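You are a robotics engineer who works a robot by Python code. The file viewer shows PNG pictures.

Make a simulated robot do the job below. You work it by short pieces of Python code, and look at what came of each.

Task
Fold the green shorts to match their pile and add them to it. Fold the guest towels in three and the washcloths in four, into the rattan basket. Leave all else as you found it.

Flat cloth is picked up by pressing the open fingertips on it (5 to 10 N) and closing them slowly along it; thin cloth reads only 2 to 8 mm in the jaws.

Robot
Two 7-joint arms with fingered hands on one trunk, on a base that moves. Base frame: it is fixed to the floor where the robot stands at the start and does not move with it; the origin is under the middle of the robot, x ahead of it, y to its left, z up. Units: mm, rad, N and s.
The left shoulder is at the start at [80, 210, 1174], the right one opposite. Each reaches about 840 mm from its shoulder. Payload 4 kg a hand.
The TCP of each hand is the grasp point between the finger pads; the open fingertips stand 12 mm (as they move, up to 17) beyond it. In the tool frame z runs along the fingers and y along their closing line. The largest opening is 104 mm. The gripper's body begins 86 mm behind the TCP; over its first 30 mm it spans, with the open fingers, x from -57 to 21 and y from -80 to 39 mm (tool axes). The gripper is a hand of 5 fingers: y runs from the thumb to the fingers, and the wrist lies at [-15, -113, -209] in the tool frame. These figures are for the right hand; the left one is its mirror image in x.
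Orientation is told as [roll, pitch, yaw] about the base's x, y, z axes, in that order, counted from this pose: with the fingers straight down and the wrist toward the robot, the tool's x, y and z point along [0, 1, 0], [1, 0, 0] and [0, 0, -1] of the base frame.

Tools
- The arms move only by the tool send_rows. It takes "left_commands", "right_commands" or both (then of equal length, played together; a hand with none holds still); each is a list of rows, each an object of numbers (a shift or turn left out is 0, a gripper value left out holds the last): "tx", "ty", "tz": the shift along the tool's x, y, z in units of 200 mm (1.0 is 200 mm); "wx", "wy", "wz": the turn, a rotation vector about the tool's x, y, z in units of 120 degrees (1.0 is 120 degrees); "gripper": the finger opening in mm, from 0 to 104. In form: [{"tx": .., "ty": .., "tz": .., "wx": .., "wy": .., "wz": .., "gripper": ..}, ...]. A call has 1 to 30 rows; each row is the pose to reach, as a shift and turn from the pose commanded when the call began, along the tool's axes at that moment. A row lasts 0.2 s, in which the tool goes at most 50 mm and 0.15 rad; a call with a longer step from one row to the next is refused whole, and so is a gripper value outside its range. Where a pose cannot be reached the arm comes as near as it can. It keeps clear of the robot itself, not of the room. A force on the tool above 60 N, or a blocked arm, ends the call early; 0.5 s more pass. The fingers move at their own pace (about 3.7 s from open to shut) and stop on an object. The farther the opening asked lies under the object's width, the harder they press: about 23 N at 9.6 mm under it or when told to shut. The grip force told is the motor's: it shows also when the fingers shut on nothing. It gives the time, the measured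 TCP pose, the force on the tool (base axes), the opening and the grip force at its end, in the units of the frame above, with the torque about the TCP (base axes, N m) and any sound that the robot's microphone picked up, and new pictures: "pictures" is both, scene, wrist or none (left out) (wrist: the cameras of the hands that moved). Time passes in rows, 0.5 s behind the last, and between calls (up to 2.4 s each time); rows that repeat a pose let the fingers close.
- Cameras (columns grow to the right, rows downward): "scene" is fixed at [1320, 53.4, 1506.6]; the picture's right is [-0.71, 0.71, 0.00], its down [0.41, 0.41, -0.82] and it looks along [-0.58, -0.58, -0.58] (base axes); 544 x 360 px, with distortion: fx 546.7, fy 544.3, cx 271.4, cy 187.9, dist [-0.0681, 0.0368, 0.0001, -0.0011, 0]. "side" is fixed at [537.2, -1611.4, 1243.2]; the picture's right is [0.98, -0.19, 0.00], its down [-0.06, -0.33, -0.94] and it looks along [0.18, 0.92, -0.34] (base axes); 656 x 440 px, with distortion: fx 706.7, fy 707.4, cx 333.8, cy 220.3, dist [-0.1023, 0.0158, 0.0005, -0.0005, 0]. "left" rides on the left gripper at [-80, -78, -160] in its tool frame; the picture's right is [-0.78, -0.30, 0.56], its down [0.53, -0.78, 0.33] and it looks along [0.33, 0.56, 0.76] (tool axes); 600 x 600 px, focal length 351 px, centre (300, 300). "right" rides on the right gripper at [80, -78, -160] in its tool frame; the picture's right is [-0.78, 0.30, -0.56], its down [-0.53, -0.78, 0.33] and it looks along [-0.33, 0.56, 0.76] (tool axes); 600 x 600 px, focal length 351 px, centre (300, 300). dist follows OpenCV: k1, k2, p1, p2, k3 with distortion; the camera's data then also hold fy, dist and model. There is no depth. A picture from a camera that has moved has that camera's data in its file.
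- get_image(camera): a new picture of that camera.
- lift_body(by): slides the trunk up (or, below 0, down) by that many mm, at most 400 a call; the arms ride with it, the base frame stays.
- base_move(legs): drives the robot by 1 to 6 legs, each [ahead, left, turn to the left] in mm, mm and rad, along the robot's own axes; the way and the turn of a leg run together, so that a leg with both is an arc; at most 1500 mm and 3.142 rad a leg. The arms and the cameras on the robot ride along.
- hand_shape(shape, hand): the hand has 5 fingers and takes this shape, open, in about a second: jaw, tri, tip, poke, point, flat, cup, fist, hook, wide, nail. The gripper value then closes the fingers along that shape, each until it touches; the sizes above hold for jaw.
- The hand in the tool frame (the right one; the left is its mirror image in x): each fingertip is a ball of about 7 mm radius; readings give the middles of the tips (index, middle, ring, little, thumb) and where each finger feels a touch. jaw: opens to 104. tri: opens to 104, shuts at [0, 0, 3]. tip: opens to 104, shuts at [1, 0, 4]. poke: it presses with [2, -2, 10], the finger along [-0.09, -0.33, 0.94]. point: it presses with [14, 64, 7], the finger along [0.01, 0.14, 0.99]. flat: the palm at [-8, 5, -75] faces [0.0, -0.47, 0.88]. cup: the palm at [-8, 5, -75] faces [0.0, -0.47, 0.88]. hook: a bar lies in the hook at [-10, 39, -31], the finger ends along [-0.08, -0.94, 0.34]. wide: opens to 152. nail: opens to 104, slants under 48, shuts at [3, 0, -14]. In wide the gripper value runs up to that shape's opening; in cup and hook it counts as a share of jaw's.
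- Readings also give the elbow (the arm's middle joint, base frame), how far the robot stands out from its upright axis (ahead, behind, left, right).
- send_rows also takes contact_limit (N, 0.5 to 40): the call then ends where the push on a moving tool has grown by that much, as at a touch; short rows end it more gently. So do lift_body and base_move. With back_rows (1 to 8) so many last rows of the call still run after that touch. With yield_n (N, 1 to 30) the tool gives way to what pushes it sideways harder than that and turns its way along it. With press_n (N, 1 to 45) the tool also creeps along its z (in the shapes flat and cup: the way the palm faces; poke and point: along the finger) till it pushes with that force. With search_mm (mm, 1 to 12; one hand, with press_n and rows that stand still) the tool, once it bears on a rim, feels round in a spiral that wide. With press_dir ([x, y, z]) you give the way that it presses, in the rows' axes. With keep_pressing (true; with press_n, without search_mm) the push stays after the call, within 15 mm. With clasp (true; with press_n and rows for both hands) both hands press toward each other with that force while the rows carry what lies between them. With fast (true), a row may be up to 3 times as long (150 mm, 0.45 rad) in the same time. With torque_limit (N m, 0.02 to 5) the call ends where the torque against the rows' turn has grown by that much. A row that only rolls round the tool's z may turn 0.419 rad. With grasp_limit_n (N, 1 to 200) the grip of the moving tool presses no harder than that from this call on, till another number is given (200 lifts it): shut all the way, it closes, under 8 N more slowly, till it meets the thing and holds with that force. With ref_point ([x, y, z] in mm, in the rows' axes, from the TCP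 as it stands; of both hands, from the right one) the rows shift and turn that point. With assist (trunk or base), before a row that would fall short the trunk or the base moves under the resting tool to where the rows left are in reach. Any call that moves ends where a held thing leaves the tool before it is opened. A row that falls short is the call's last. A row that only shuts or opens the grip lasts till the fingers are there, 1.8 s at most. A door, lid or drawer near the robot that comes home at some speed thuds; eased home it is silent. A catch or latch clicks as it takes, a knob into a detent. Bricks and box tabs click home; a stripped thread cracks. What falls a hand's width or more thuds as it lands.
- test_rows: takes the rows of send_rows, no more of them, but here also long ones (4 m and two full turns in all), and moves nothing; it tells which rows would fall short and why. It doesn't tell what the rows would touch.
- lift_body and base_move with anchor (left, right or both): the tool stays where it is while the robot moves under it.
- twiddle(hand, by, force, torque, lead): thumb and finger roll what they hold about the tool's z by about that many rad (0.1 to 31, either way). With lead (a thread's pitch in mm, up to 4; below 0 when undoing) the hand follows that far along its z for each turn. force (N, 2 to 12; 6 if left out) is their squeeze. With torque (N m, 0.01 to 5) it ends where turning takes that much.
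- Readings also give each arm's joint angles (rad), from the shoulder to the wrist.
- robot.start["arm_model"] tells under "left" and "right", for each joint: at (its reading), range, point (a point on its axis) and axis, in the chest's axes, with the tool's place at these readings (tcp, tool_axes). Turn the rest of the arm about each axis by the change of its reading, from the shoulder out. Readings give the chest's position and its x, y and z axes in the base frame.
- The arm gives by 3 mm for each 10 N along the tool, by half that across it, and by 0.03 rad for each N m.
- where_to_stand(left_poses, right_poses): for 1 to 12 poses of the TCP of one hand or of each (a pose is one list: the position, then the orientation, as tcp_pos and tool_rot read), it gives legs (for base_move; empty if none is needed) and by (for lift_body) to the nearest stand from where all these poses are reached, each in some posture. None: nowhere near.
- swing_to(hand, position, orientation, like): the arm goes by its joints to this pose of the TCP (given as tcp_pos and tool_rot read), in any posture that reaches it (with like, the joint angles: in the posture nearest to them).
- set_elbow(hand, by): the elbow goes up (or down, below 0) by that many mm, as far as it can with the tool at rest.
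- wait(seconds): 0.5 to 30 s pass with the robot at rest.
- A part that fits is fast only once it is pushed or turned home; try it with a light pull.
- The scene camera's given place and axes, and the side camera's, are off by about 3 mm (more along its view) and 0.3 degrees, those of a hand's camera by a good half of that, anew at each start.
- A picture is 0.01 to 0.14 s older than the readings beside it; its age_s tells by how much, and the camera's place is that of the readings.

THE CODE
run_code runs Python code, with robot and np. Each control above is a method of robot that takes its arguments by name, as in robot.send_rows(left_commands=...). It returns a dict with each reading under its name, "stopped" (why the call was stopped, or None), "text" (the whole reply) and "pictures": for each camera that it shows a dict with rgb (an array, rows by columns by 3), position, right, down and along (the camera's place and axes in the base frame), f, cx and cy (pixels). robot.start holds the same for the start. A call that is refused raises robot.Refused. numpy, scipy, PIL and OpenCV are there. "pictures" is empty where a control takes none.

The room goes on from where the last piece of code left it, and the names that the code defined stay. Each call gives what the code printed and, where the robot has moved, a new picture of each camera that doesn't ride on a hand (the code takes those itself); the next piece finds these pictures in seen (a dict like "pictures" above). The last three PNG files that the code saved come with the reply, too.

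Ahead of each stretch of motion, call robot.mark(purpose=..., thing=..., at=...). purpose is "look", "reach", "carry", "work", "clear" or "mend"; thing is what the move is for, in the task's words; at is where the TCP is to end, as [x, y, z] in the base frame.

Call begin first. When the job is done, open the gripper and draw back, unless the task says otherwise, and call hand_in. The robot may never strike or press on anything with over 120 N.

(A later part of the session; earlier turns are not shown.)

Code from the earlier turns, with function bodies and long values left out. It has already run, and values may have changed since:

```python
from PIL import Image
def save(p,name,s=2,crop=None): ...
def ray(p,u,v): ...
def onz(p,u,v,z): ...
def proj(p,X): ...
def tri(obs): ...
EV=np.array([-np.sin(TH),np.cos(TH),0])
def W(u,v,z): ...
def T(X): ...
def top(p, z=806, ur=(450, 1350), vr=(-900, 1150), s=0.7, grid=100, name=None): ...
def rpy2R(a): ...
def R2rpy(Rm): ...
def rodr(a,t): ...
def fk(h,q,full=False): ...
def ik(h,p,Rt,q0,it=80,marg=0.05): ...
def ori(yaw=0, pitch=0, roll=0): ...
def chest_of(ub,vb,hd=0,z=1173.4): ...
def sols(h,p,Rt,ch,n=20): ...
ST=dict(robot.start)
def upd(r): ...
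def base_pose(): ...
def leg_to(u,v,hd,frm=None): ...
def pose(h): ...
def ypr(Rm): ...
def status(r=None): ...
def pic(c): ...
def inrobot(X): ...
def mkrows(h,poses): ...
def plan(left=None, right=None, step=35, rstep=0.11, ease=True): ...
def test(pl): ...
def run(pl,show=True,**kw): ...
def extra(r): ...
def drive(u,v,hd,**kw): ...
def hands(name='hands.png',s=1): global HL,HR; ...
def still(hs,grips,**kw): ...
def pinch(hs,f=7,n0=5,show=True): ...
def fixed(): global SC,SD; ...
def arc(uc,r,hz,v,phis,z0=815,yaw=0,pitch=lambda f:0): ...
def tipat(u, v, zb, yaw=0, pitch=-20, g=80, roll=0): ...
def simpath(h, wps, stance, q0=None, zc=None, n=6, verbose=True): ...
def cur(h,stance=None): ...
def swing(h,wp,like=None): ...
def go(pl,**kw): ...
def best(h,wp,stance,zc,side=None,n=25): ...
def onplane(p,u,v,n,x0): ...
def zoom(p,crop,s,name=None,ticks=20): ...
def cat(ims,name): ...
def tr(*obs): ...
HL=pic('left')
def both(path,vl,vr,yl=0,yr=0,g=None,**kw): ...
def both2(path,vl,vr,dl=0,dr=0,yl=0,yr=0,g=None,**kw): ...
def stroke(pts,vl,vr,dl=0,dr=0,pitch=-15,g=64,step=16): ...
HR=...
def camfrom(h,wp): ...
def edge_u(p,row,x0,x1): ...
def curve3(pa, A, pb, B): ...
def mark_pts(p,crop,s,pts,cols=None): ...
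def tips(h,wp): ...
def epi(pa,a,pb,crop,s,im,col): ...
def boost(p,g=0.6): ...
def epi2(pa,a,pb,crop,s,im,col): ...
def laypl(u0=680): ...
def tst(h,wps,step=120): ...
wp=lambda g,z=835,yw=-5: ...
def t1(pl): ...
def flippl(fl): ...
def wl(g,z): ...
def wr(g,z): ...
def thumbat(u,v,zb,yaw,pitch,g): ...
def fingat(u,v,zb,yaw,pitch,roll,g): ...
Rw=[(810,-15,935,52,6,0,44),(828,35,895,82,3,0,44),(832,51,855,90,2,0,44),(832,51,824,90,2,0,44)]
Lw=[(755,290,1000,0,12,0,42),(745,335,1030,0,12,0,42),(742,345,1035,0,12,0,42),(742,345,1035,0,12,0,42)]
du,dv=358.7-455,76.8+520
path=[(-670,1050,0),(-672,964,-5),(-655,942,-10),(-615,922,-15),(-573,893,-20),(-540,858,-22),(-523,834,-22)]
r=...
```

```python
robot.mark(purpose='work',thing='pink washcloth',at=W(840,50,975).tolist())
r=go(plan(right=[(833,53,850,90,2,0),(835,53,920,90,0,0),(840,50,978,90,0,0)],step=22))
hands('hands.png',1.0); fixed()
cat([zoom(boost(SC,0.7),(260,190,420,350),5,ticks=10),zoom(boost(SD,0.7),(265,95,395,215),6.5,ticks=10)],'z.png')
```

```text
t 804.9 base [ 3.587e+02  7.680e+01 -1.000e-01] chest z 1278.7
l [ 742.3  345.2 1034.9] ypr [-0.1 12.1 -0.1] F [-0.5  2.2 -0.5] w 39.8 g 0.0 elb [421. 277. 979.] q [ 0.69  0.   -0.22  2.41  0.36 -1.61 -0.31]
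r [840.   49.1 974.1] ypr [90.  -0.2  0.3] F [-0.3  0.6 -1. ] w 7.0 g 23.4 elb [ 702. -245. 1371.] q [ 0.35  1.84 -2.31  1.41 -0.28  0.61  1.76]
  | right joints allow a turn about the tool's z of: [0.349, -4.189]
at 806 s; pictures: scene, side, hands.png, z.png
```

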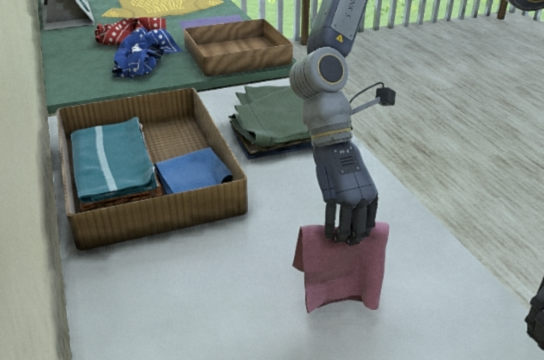

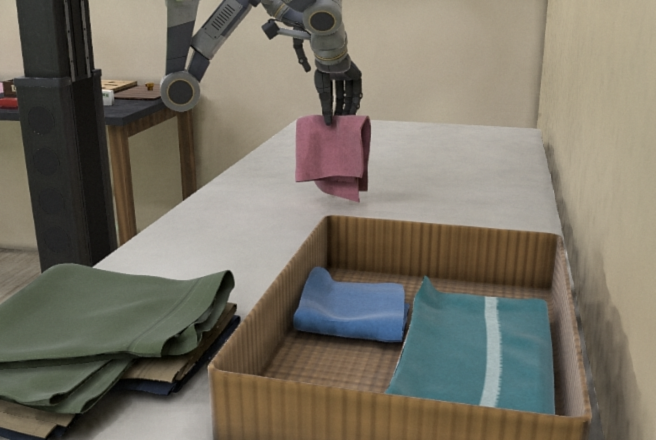

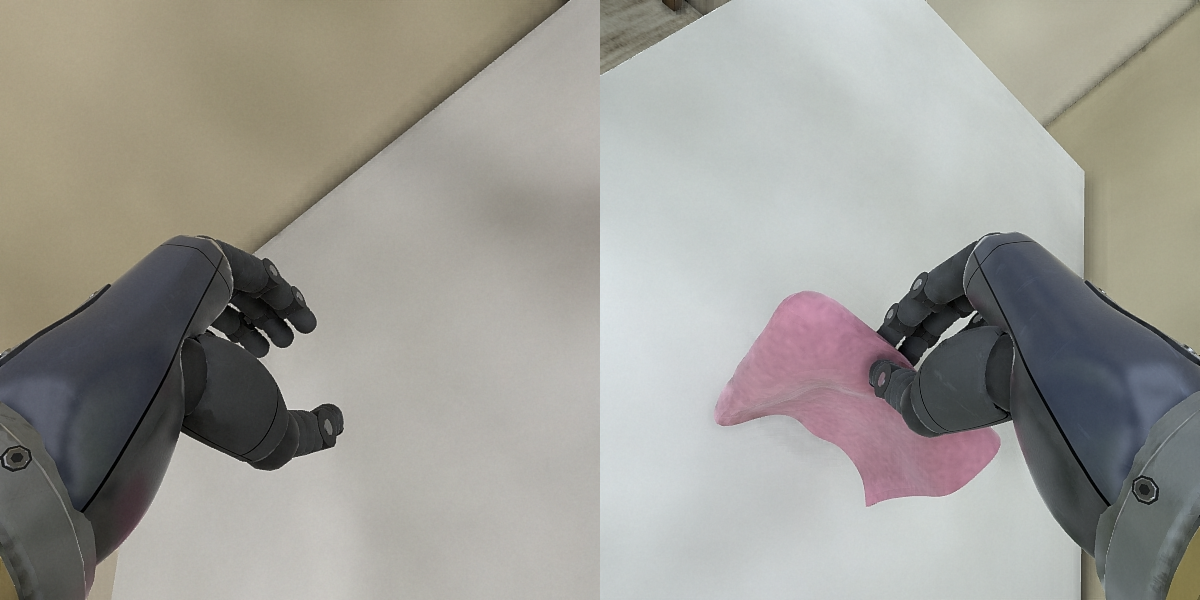

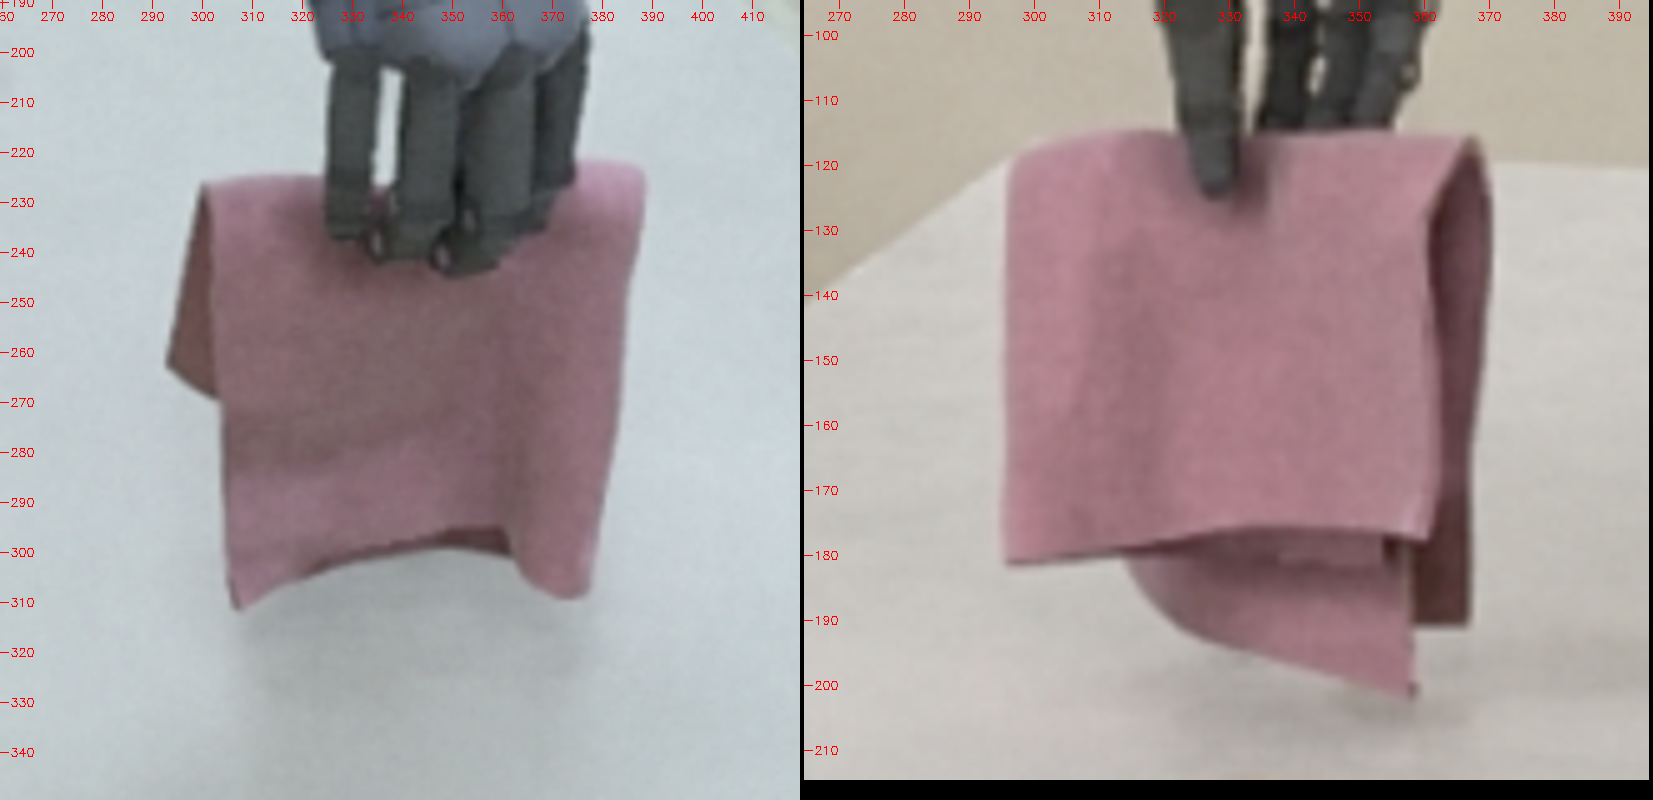

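```python
tcp=T(ST['right_tcp_pos']); print('tcp',tcp.round())
for n_,o in dict(fing_far_outer=((SC,307,311),(SD,367,191)),thumb_far=((SC,293,263),(SD,360,177),(HR,267,505)),thumb_near=((SD,296,181),(HR,120,424)),fing_near=((SC,374,309),(SD,315,180)),top_near=((SC,386,223),(SD,298,118)),top_far=((SC,300,227),(SD,367,116))).items():
    X,e=tr(*o); print(n_,(np.array(X)-tcp).round(),e)
for nm,px in dict(fing_inner=(358,202),thumb_inner=(353,182)).items():
    print(nm,[(T(onplane(SD,*px,EV,W(0,v,0)))-tcp).round().tolist() for v in (35,50,65)])
```

```text
tcp [840.  49. 974.]
fing_far_outer [  73.    7. -139.] [0.5, 0.5]
thumb_far [ 69. -59. -94.] [2.8, 3.1, 5.2]
thumb_near [ -53.  -48. -112.] [1.4, 1.4]
fing_near [ -36.   40. -137.] [6.2, 6.2]
top_near [-61.  -4.  -0.] [1.8, 1.8]
top_far [ 77. -24.  15.] [0.9, 0.9]
fing_inner [[59.0, -14.0, -156.0], [56.0, 1.0, -161.0], [53.0, 16.0, -166.0]]
thumb_inner [[49.0, -14.0, -116.0], [46.0, 1.0, -121.0], [43.0, 16.0, -125.0]]
at 806 s; pictures: none, as the robot has not moved
```

```python
robot.mark(purpose='carry',thing='pink washcloth',at=W(982,-517,835).tolist())
r=go(plan(right=[(850,30,1030,90,0,0),(880,-45,1085,90,0,0)],step=32),show=False)
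if r is not None: drive(455,-512,0)
hands('hands.png',1.0); fixed()
cat([zoom(boost(SC,0.7),(40,0,280,240),3.5),zoom(boost(SD,0.7),(180,80,560,440),2.3)],'z.png')
```

```text
t 812.6 base [ 456.1 -526.3    0. ] chest z 1279.4
l [ 838.6 -253.1 1034.8] ypr [ 0.1 12.2 -0.2] F [-2.2  1.6 -0.2] w 39.8 g 0.0 elb [ 517. -324.  979.] q [ 0.69  0.   -0.22  2.41  0.36 -1.61 -0.31]
r [ 977.1 -642.8 1084.9] ypr [90.2 -0.1  0.1] F [-1.   1.1 -0.6] w 7.0 g 23.3 elb [ 753. -940. 1317.] q [ 0.7   1.69 -1.67  1.3  -0.86  1.18  2.02]
at 813 s; pictures: scene, side, hands.png, z.png
```

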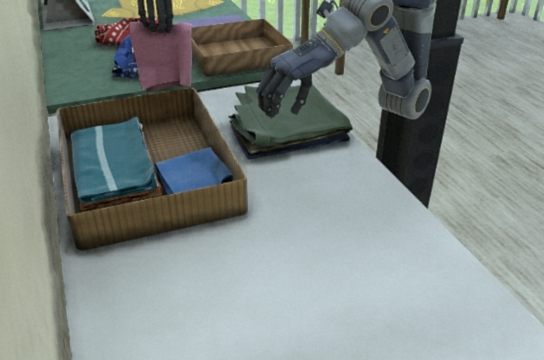

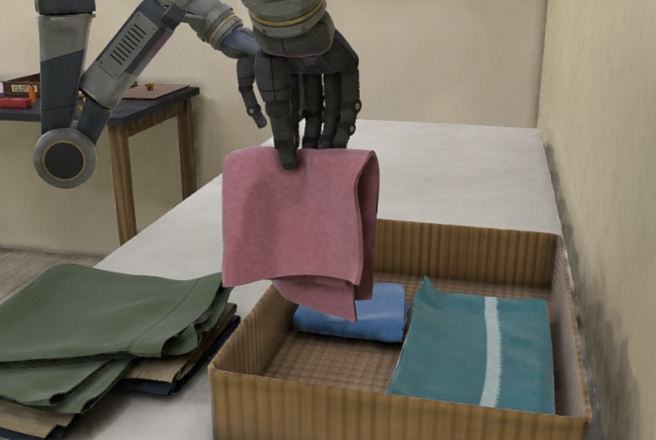

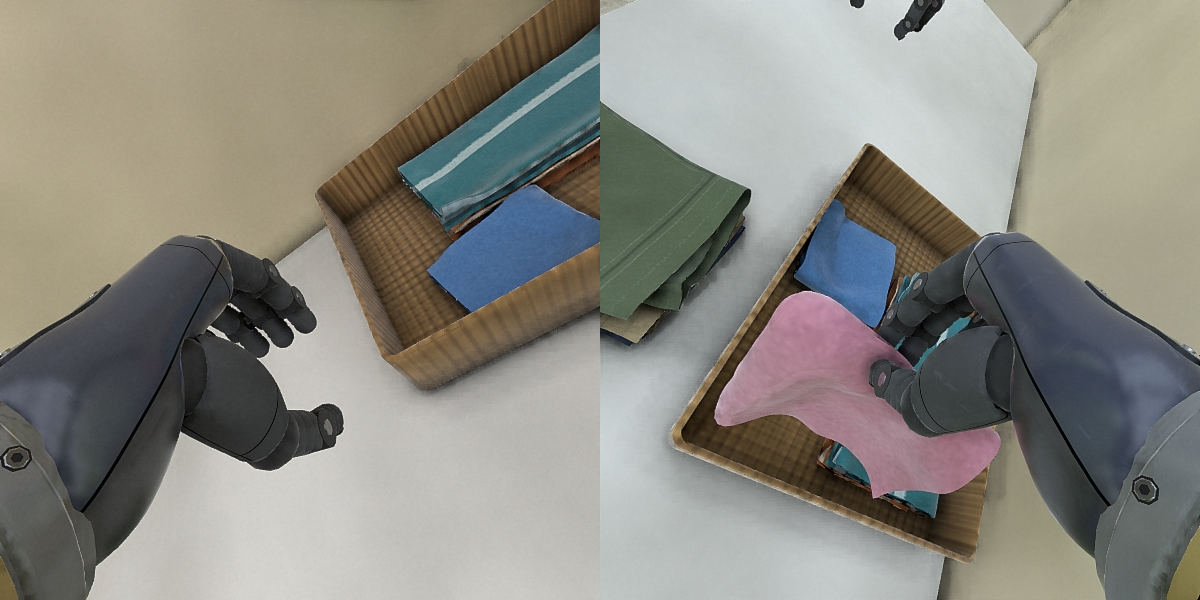

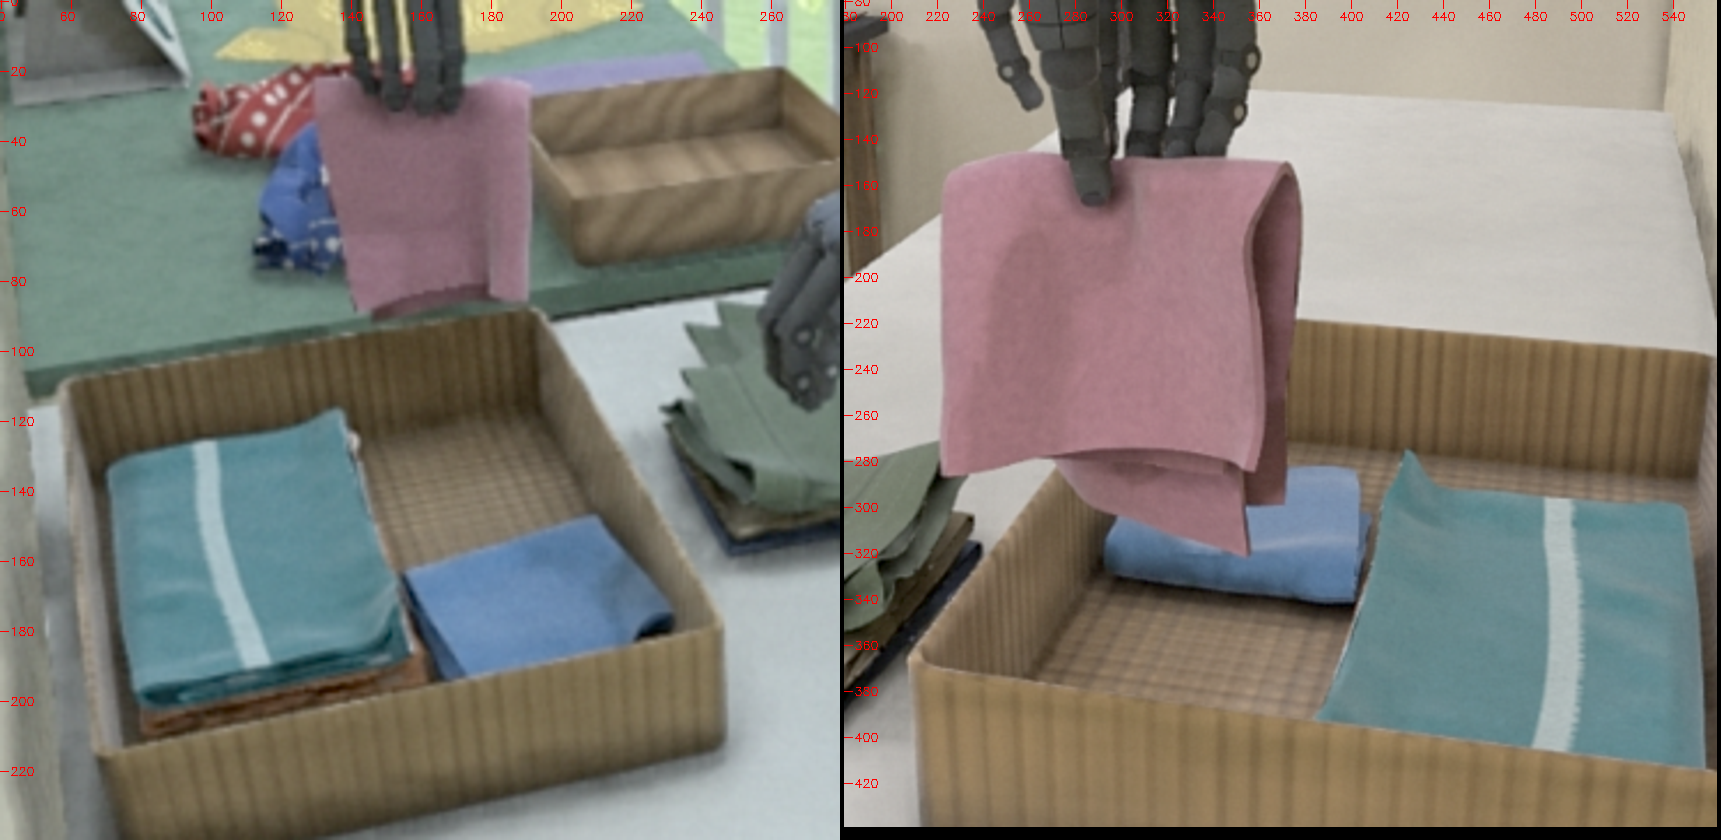

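```python
robot.mark(purpose='carry',thing='pink washcloth',at=W(980,-517,835).tolist())
path=[(-640,1030,0),(-645,990,-3),(-672,966,-10),(-682,950,-14),(-640,944,-15),(-595,928,-15),(-565,905,-12)]
r=go(plan(right=[(980,v,z,90,p,0) for v,z,p in path],step=18))
hands('hands.png',1.0); fixed()
cat([zoom(boost(SC,0.7),(110,50,250,190),5.5),zoom(boost(SD,0.7),(220,220,440,420),3.8)],'z.png')
```

```text
t 816.9 base [ 456.1 -526.5    0. ] chest z 1279.4
l [ 839.  -254.1 1034.9] ypr [ 0.1 12.1 -0.1] F [-2.7  2.2  0.6] w 39.8 g 0.0 elb [ 517. -324.  979.] q [ 0.69  0.   -0.22  2.41  0.36 -1.61 -0.31]
r [ 980.9 -565.8  904.6] ypr [ 89.9 -11.9  -0.2] F [-0.7 -0.4 -1.3] w 6.2 g 22.9 elb [ 815. -846. 1253.] q [ 0.32  1.46 -1.96  1.11 -1.11  0.88  2.17]
  | right joints allow a turn about the tool's z of: [0.524, -1.047]
at 817 s; pictures: scene, side, hands.png, z.png
```

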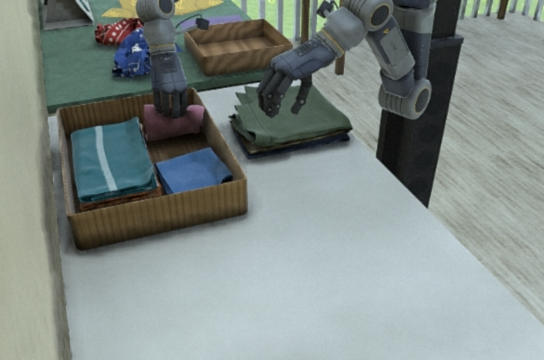

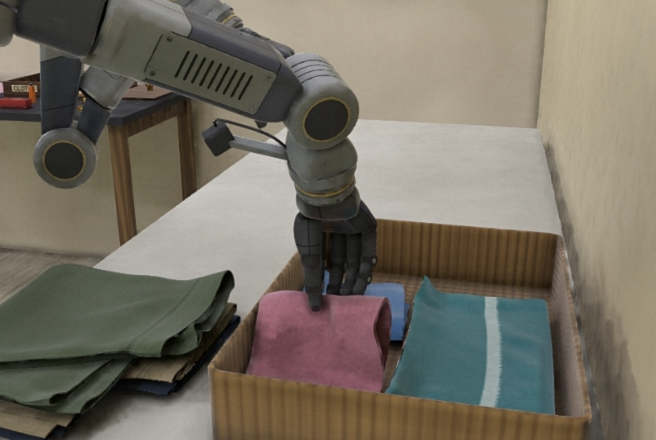

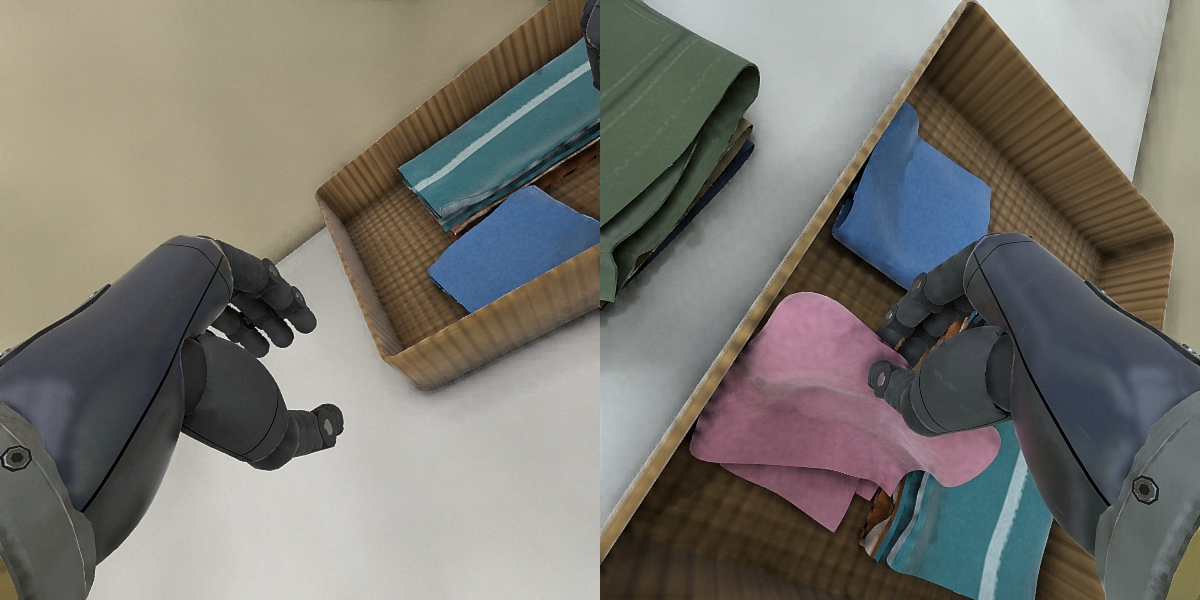

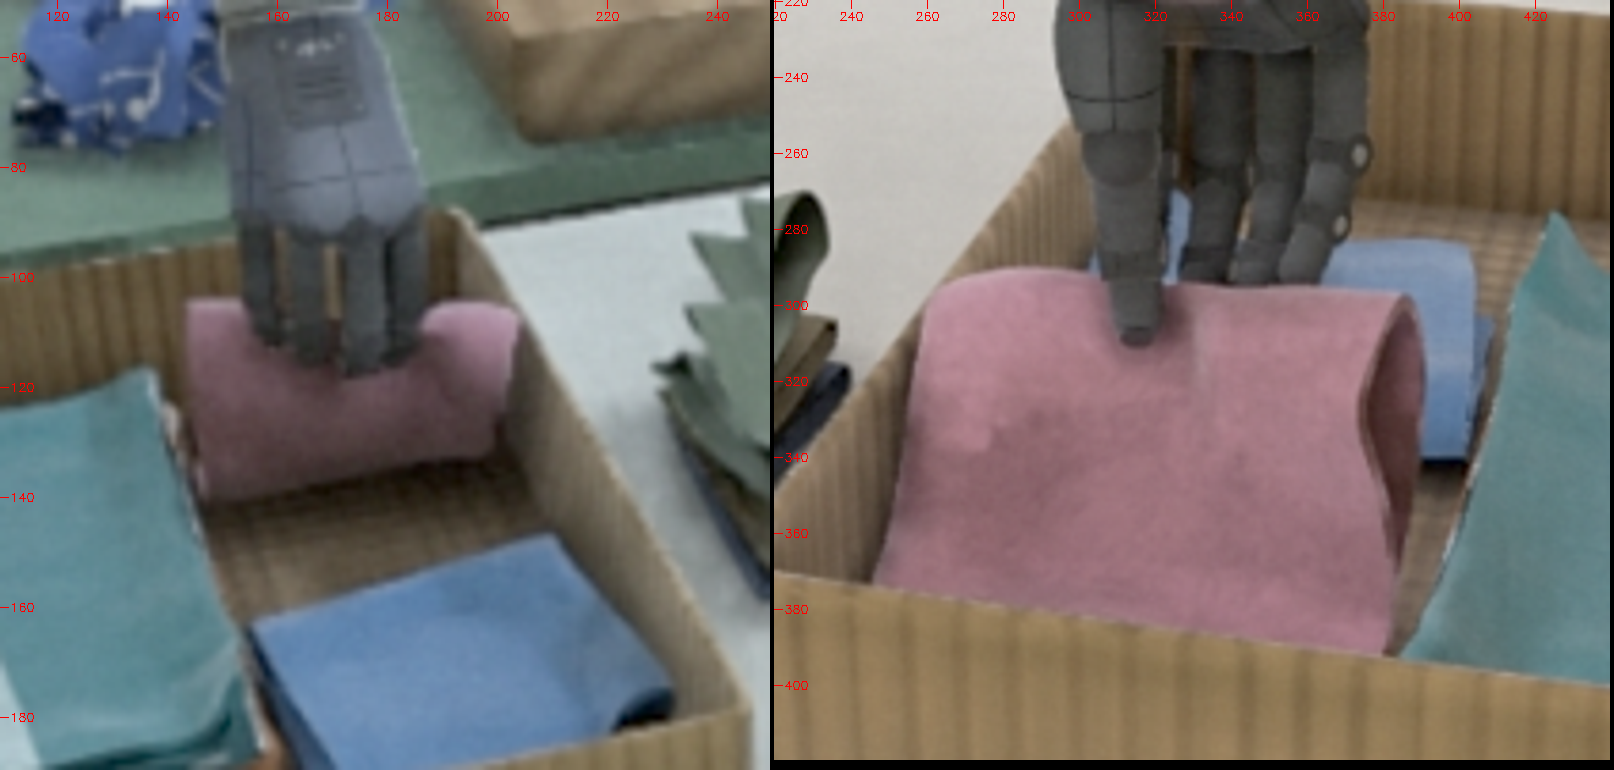

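```python
for nm,px,z in [('low inner',(236,531),816),('bottom',(269,499),812),('low hem mid',(120,465),816),('top far',(293,494),822),('top near',(92,455),830)]:
    print(nm,T(onz(HR,*px,z)).round())
cat([zoom(boost(HR,0.6),(70,380,420,600),2.8),top(HR,816,(900,1100),(-720,-480),3,20)],'z.png')
```

```text
low inner [1035. -666.  816.]
bottom [1052. -640.  812.]
low hem mid [ 942. -654.  816.]
top far [1064. -629.  822.]
top near [ 923. -652.  830.]
at 817 s; pictures: z.png
```

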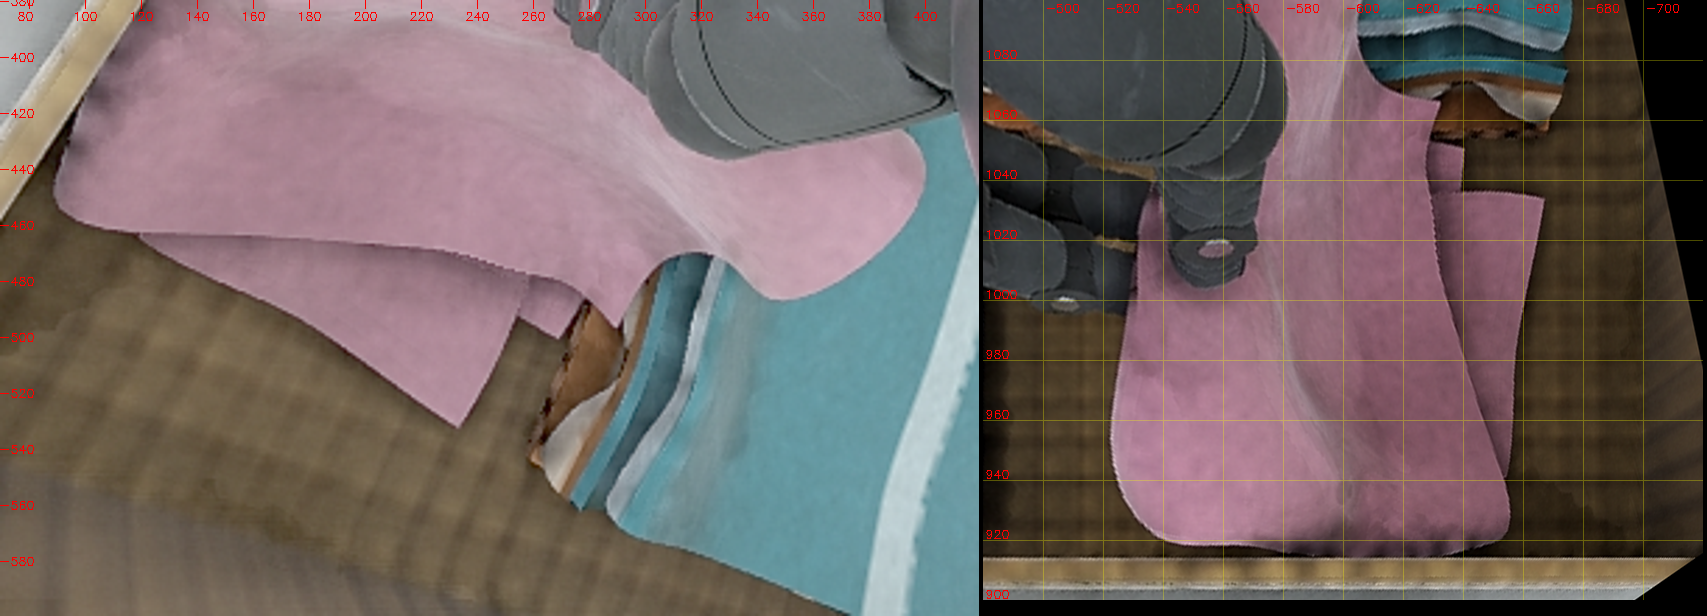

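```python
r=go(plan(right=[(980,-549,880,90,-12,0),(980,-538,856,90,-12,0),(980,-533,838,90,-12,0)],step=14))
hands('hands.png',1.0); fixed()
cat([zoom(boost(SC,0.7),(110,70,250,190),5.5),zoom(boost(SD,0.7),(220,260,440,420),3.8)],'z.png')
Image.fromarray(top(HR,820,(900,1100),(-720,-480),3,20)).save('top.png')
```

```text
t 819.2 base [ 456.2 -526.5    0. ] chest z 1279.4
l [ 838.8 -253.9 1034.8] ypr [ 0.1 12.1 -0.1] F [-2.8  2.1  0.5] w 39.8 g 0.1 elb [ 517. -324.  980.] q [ 0.69  0.   -0.22  2.41  0.36 -1.61 -0.31]
r [ 978.9 -532.   838. ] ypr [ 90.1 -11.9   0.2] F [-1.3 -0.4  2.9] w 5.9 g 23.0 elb [ 820. -803. 1207.] q [ 0.18  1.3  -1.98  0.92 -1.12  0.81  2.11]
  | right joints allow a turn about the tool's z of: [0.524, -0.698]
at 819 s; pictures: scene, side, hands.png, z.png, top.png
```

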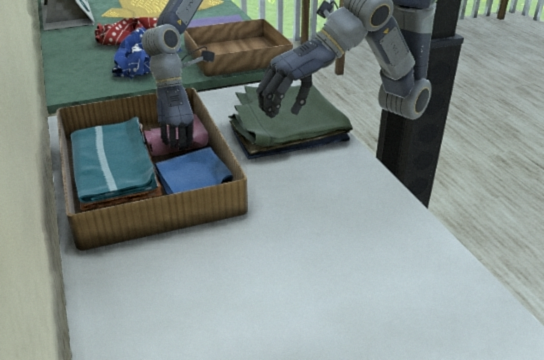

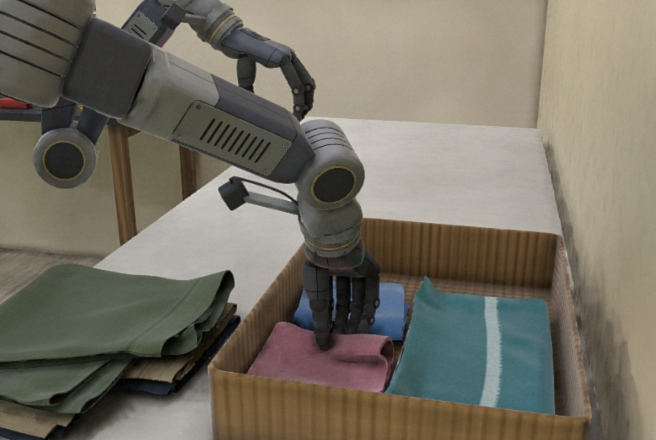

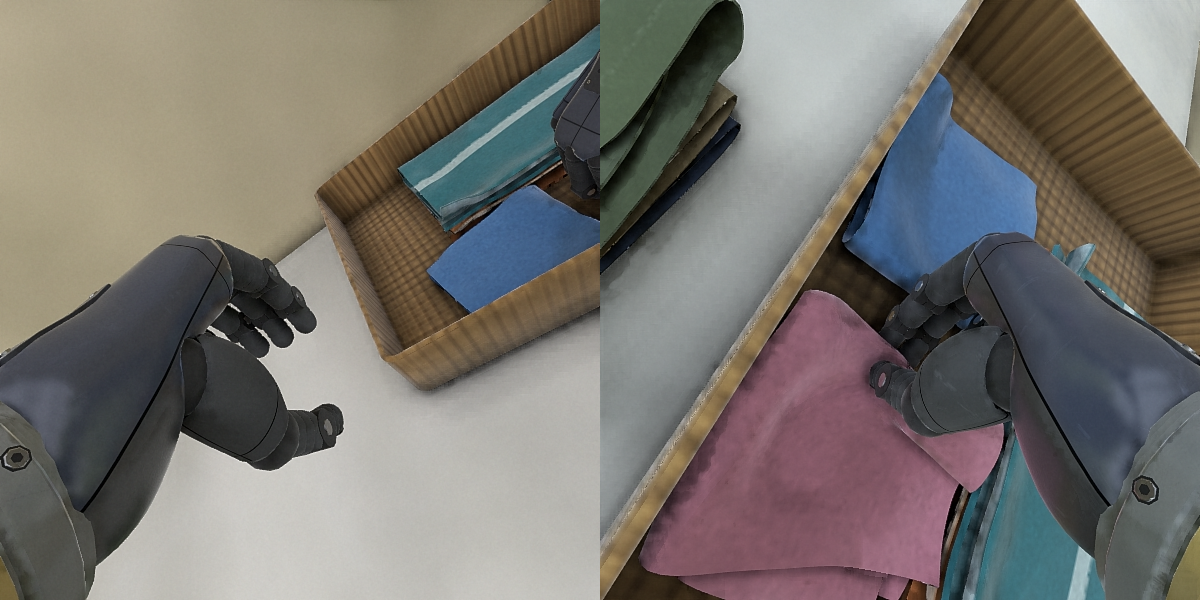

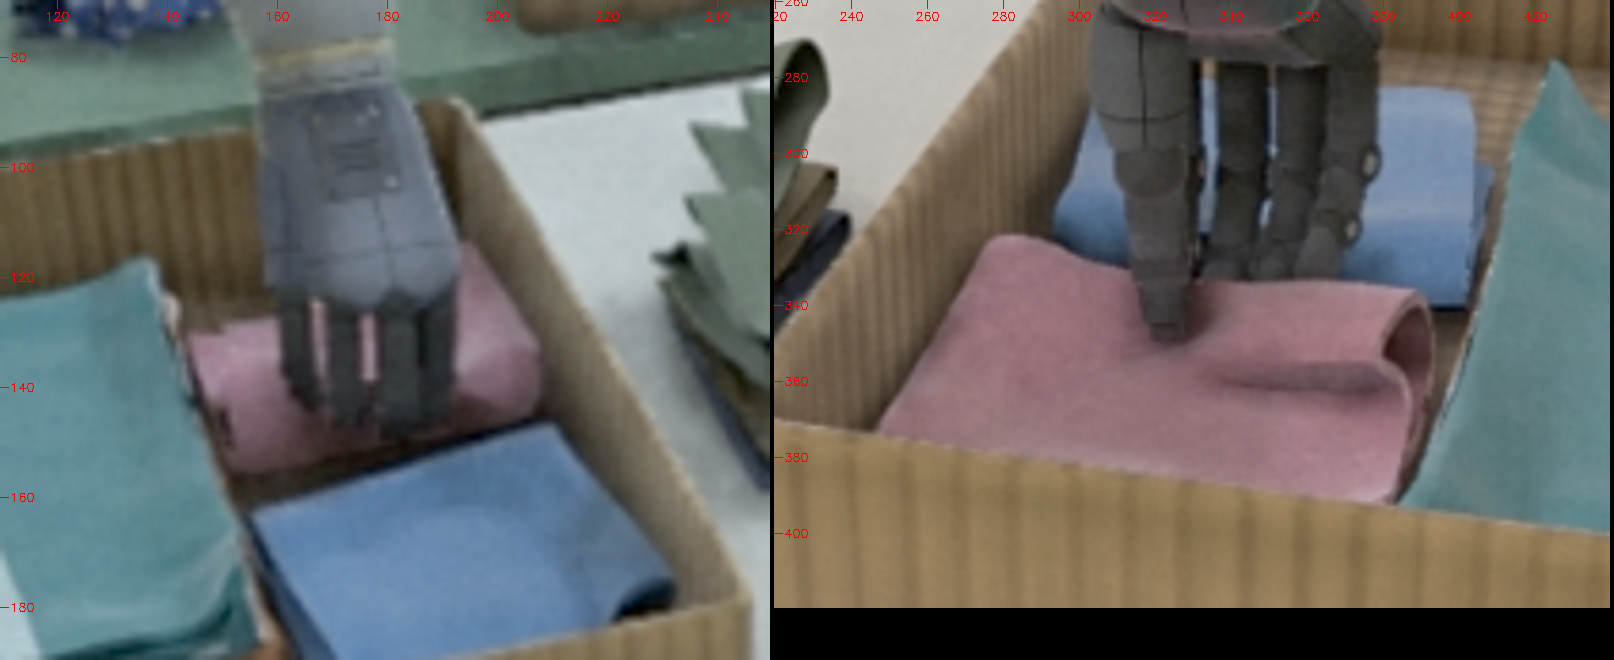

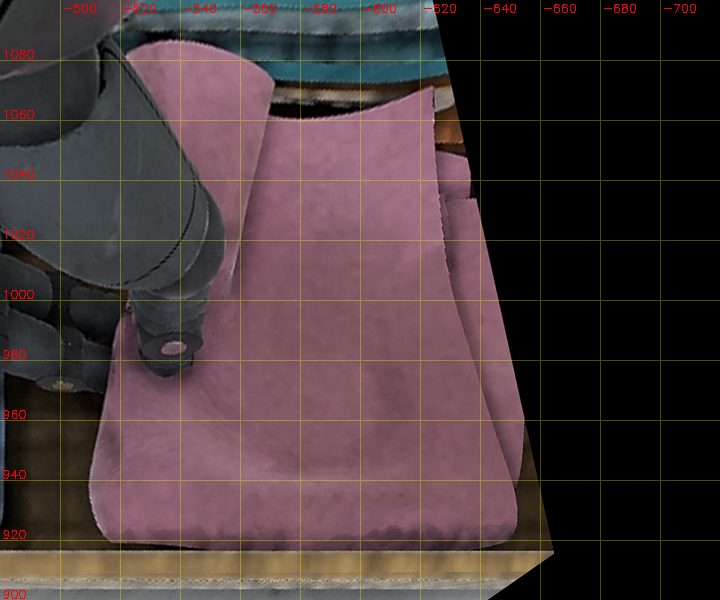

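```python
robot.mark(purpose='clear',thing='pink washcloth',at=W(985,-560,930).tolist())
r=still(['right'],[12,18,24])
r=go(plan(right=[(980,-529,865,90,-10,0,26),(985,-560,925,90,-3,0,30)],step=22))
hands('hands.png',1.0); fixed()
cat([zoom(boost(SC,0.7),(110,70,250,190),5.5),zoom(boost(SD,0.7),(220,260,440,420),3.8)],'z.png')
Image.fromarray(top(HR,820,(900,1100),(-720,-480),3,20)).save('top.png')
```

```text
t 822.8 base [ 456.2 -526.5    0. ] chest z 1279.4
l [ 838.9 -254.3 1035. ] ypr [ 0.1 12.1 -0.1] F [-2.8  2.2  0.6] w 39.8 g 0.0 elb [ 517. -324.  979.] q [ 0.69  0.   -0.22  2.41  0.36 -1.61 -0.31]
r [ 984.9 -560.2  925.5] ypr [90.1 -3.1 -0.1] F [-2.3 -0.6  0.9] w 28.9 g 0.1 elb [ 803. -869. 1240.] q [ 0.41  1.42 -1.87  1.12 -1.03  0.89  2.04]
  | right joints allow a turn about the tool's z of: [0.524, -1.222]
at 823 s; pictures: scene, side, hands.png, z.png, top.png
```

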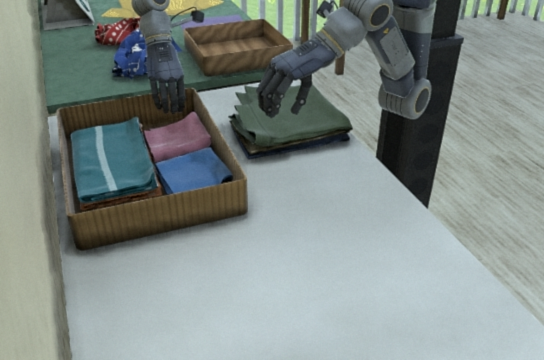

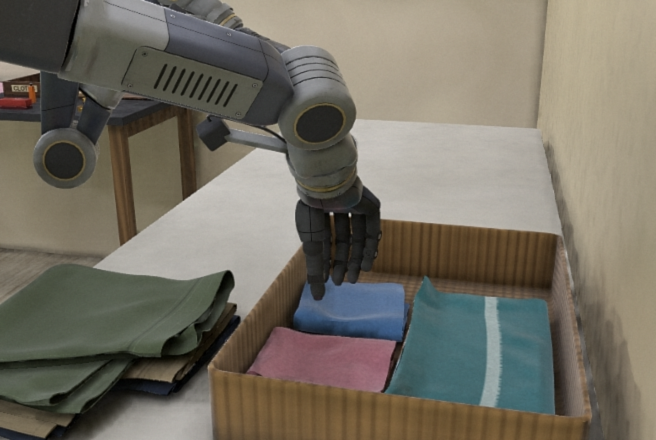

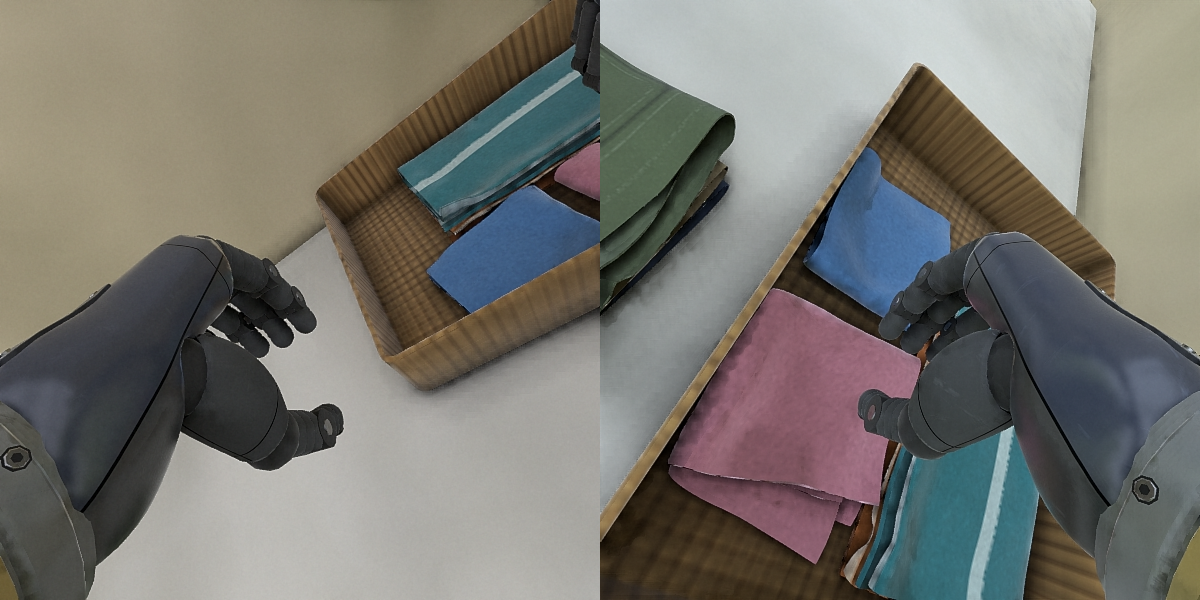

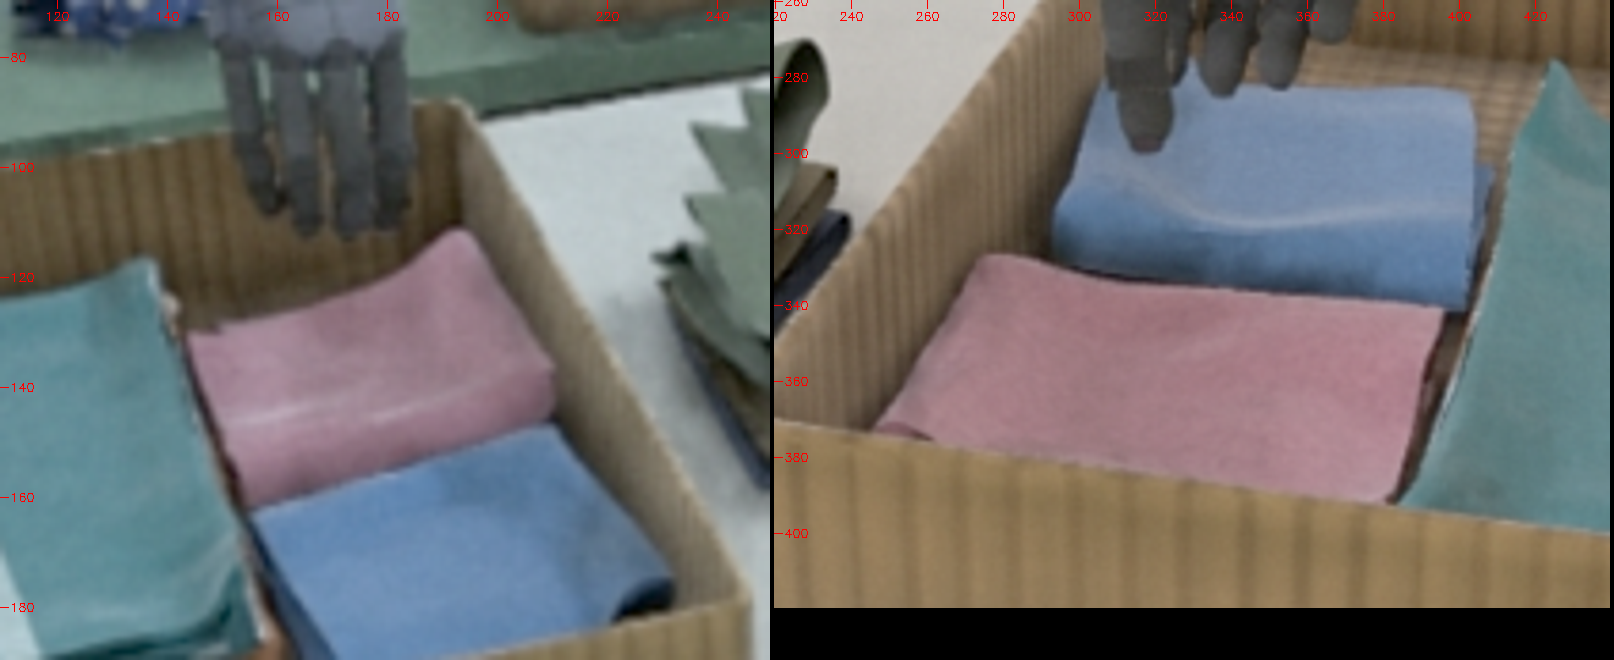

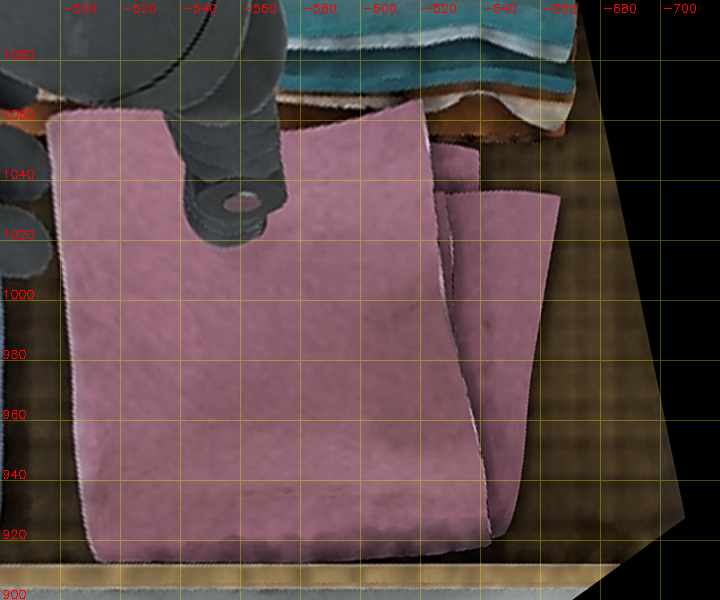

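```python
print('fold far',tr((HR,320,358),(SD,396,342)), 'fold near',tr((HR,176,289),(SD,278,327)))
robot.mark(purpose='mend',thing='pink washcloth',at=W(985,-524,830).tolist())
r=go(plan(right=[(985,-522,880,90,-4,0,30),(985,-516,850,90,-5,0,30),(985,-517,830,90,-5,0,30)],step=16))
hands('hands.png',1.0); fixed()
cat([zoom(boost(SC,0.7),(110,70,250,190),5.5),zoom(boost(SD,0.7),(220,260,440,420),3.8)],'z.png')
```

```text
fold far ([1058.0, -496.0, 823.0], [0.1, 0.1]) fold near ([916.0, -518.0, 837.0], [1.2, 1.2])
t 825.0 base [ 456.1 -526.5    0. ] chest z 1279.4
l [ 838.8 -254.  1034.9] ypr [ 0.1 12.2 -0.1] F [-2.8  2.1  0.6] w 39.8 g 0.0 elb [ 517. -324.  980.] q [ 0.69  0.   -0.22  2.41  0.36 -1.61 -0.31]
r [ 985.3 -517.   830.3] ypr [90.  -4.9  0.1] F [-1.7 -0.3  2.2] w 28.9 g 0.1 elb [ 812. -807. 1183.] q [ 0.19  1.22 -1.89  0.85 -1.05  0.8   1.95]
  | right joints allow a turn about the tool's z of: [0.349, -0.524]
at 825 s; pictures: scene, side, hands.png, z.png
```

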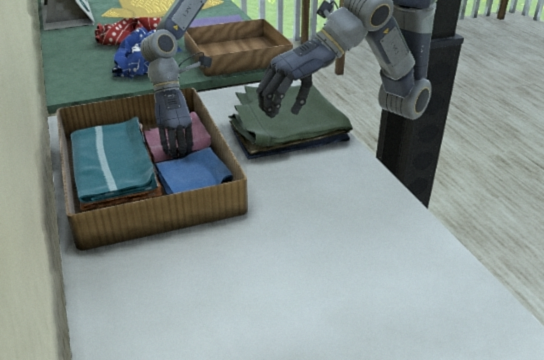

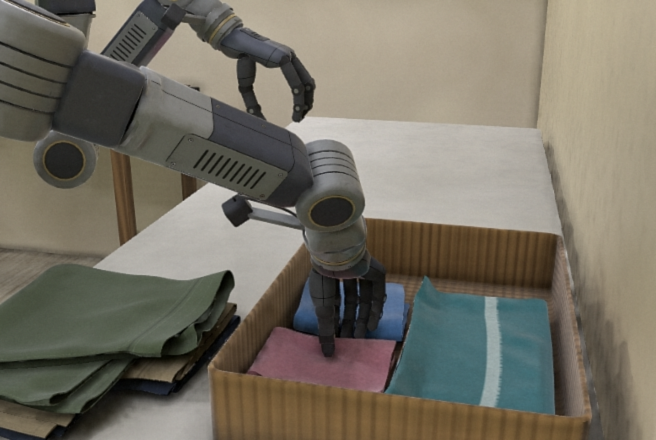

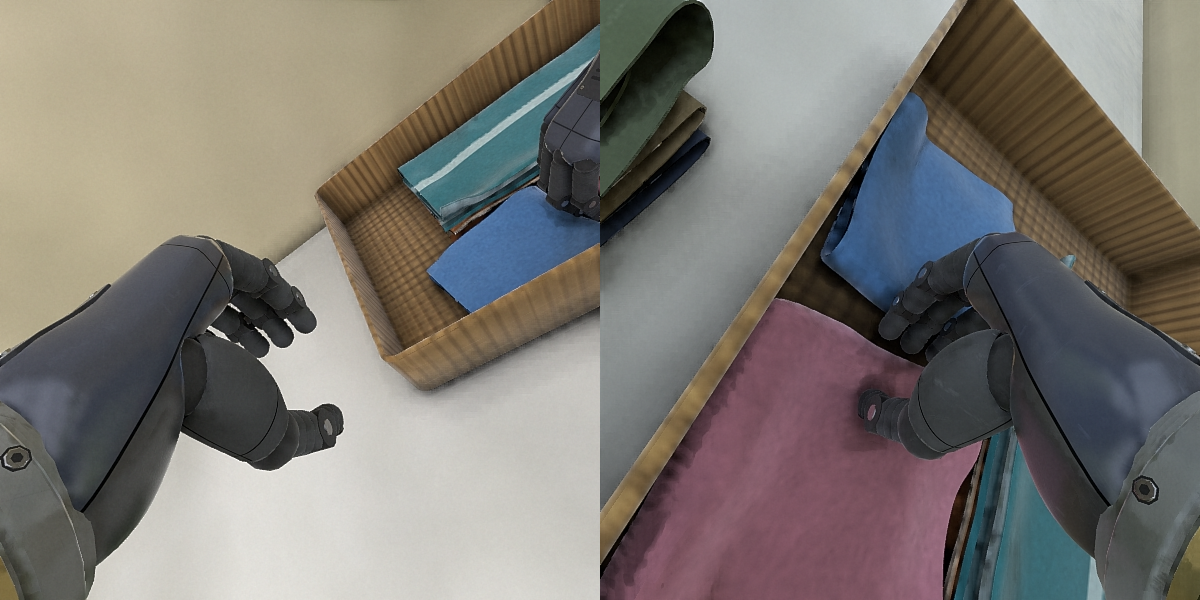

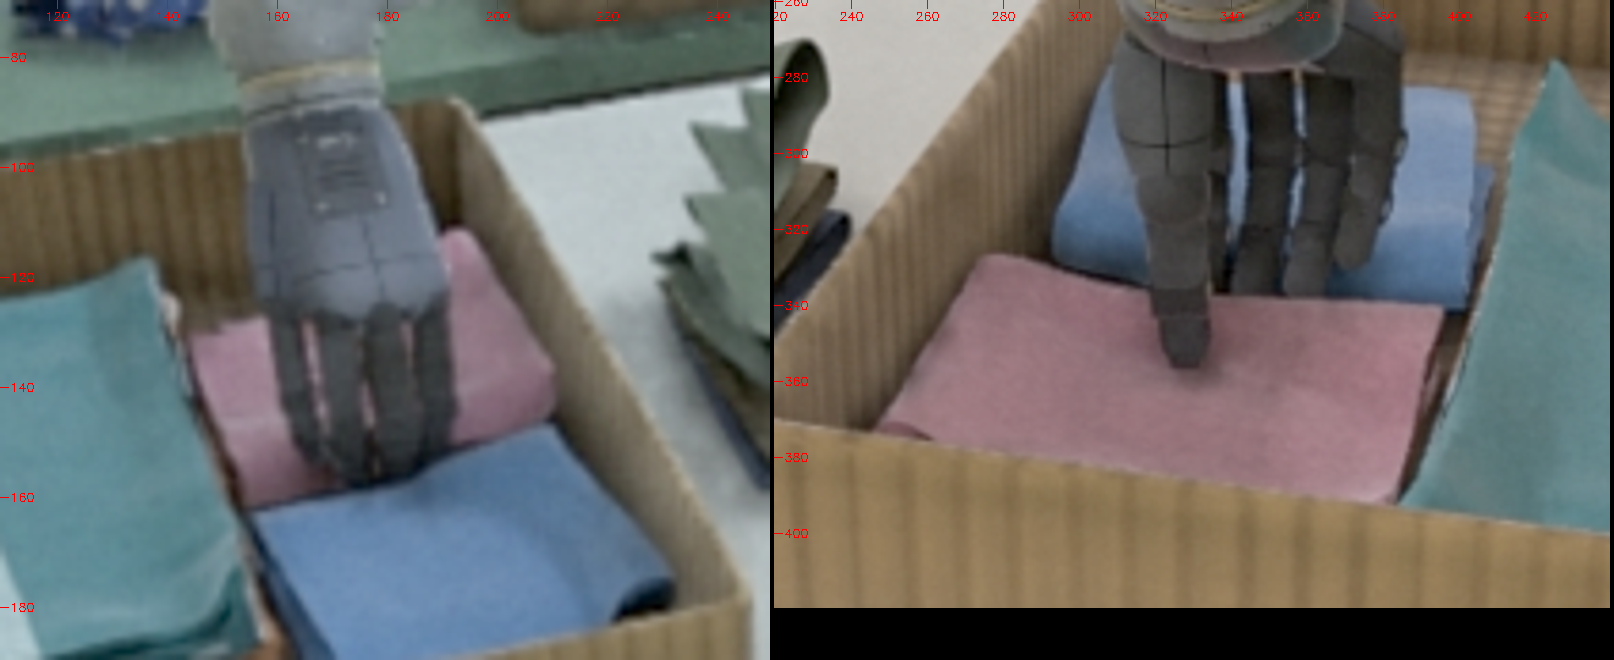

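```python
fixed(); hands('h.png',1)
cat([zoom(boost(SC,0.7),(110,70,250,190),5.5),zoom(boost(SD,0.7),(220,260,440,420),3.8)],'z.png')
```

```text
at 825 s; pictures: h.png, z.png
```

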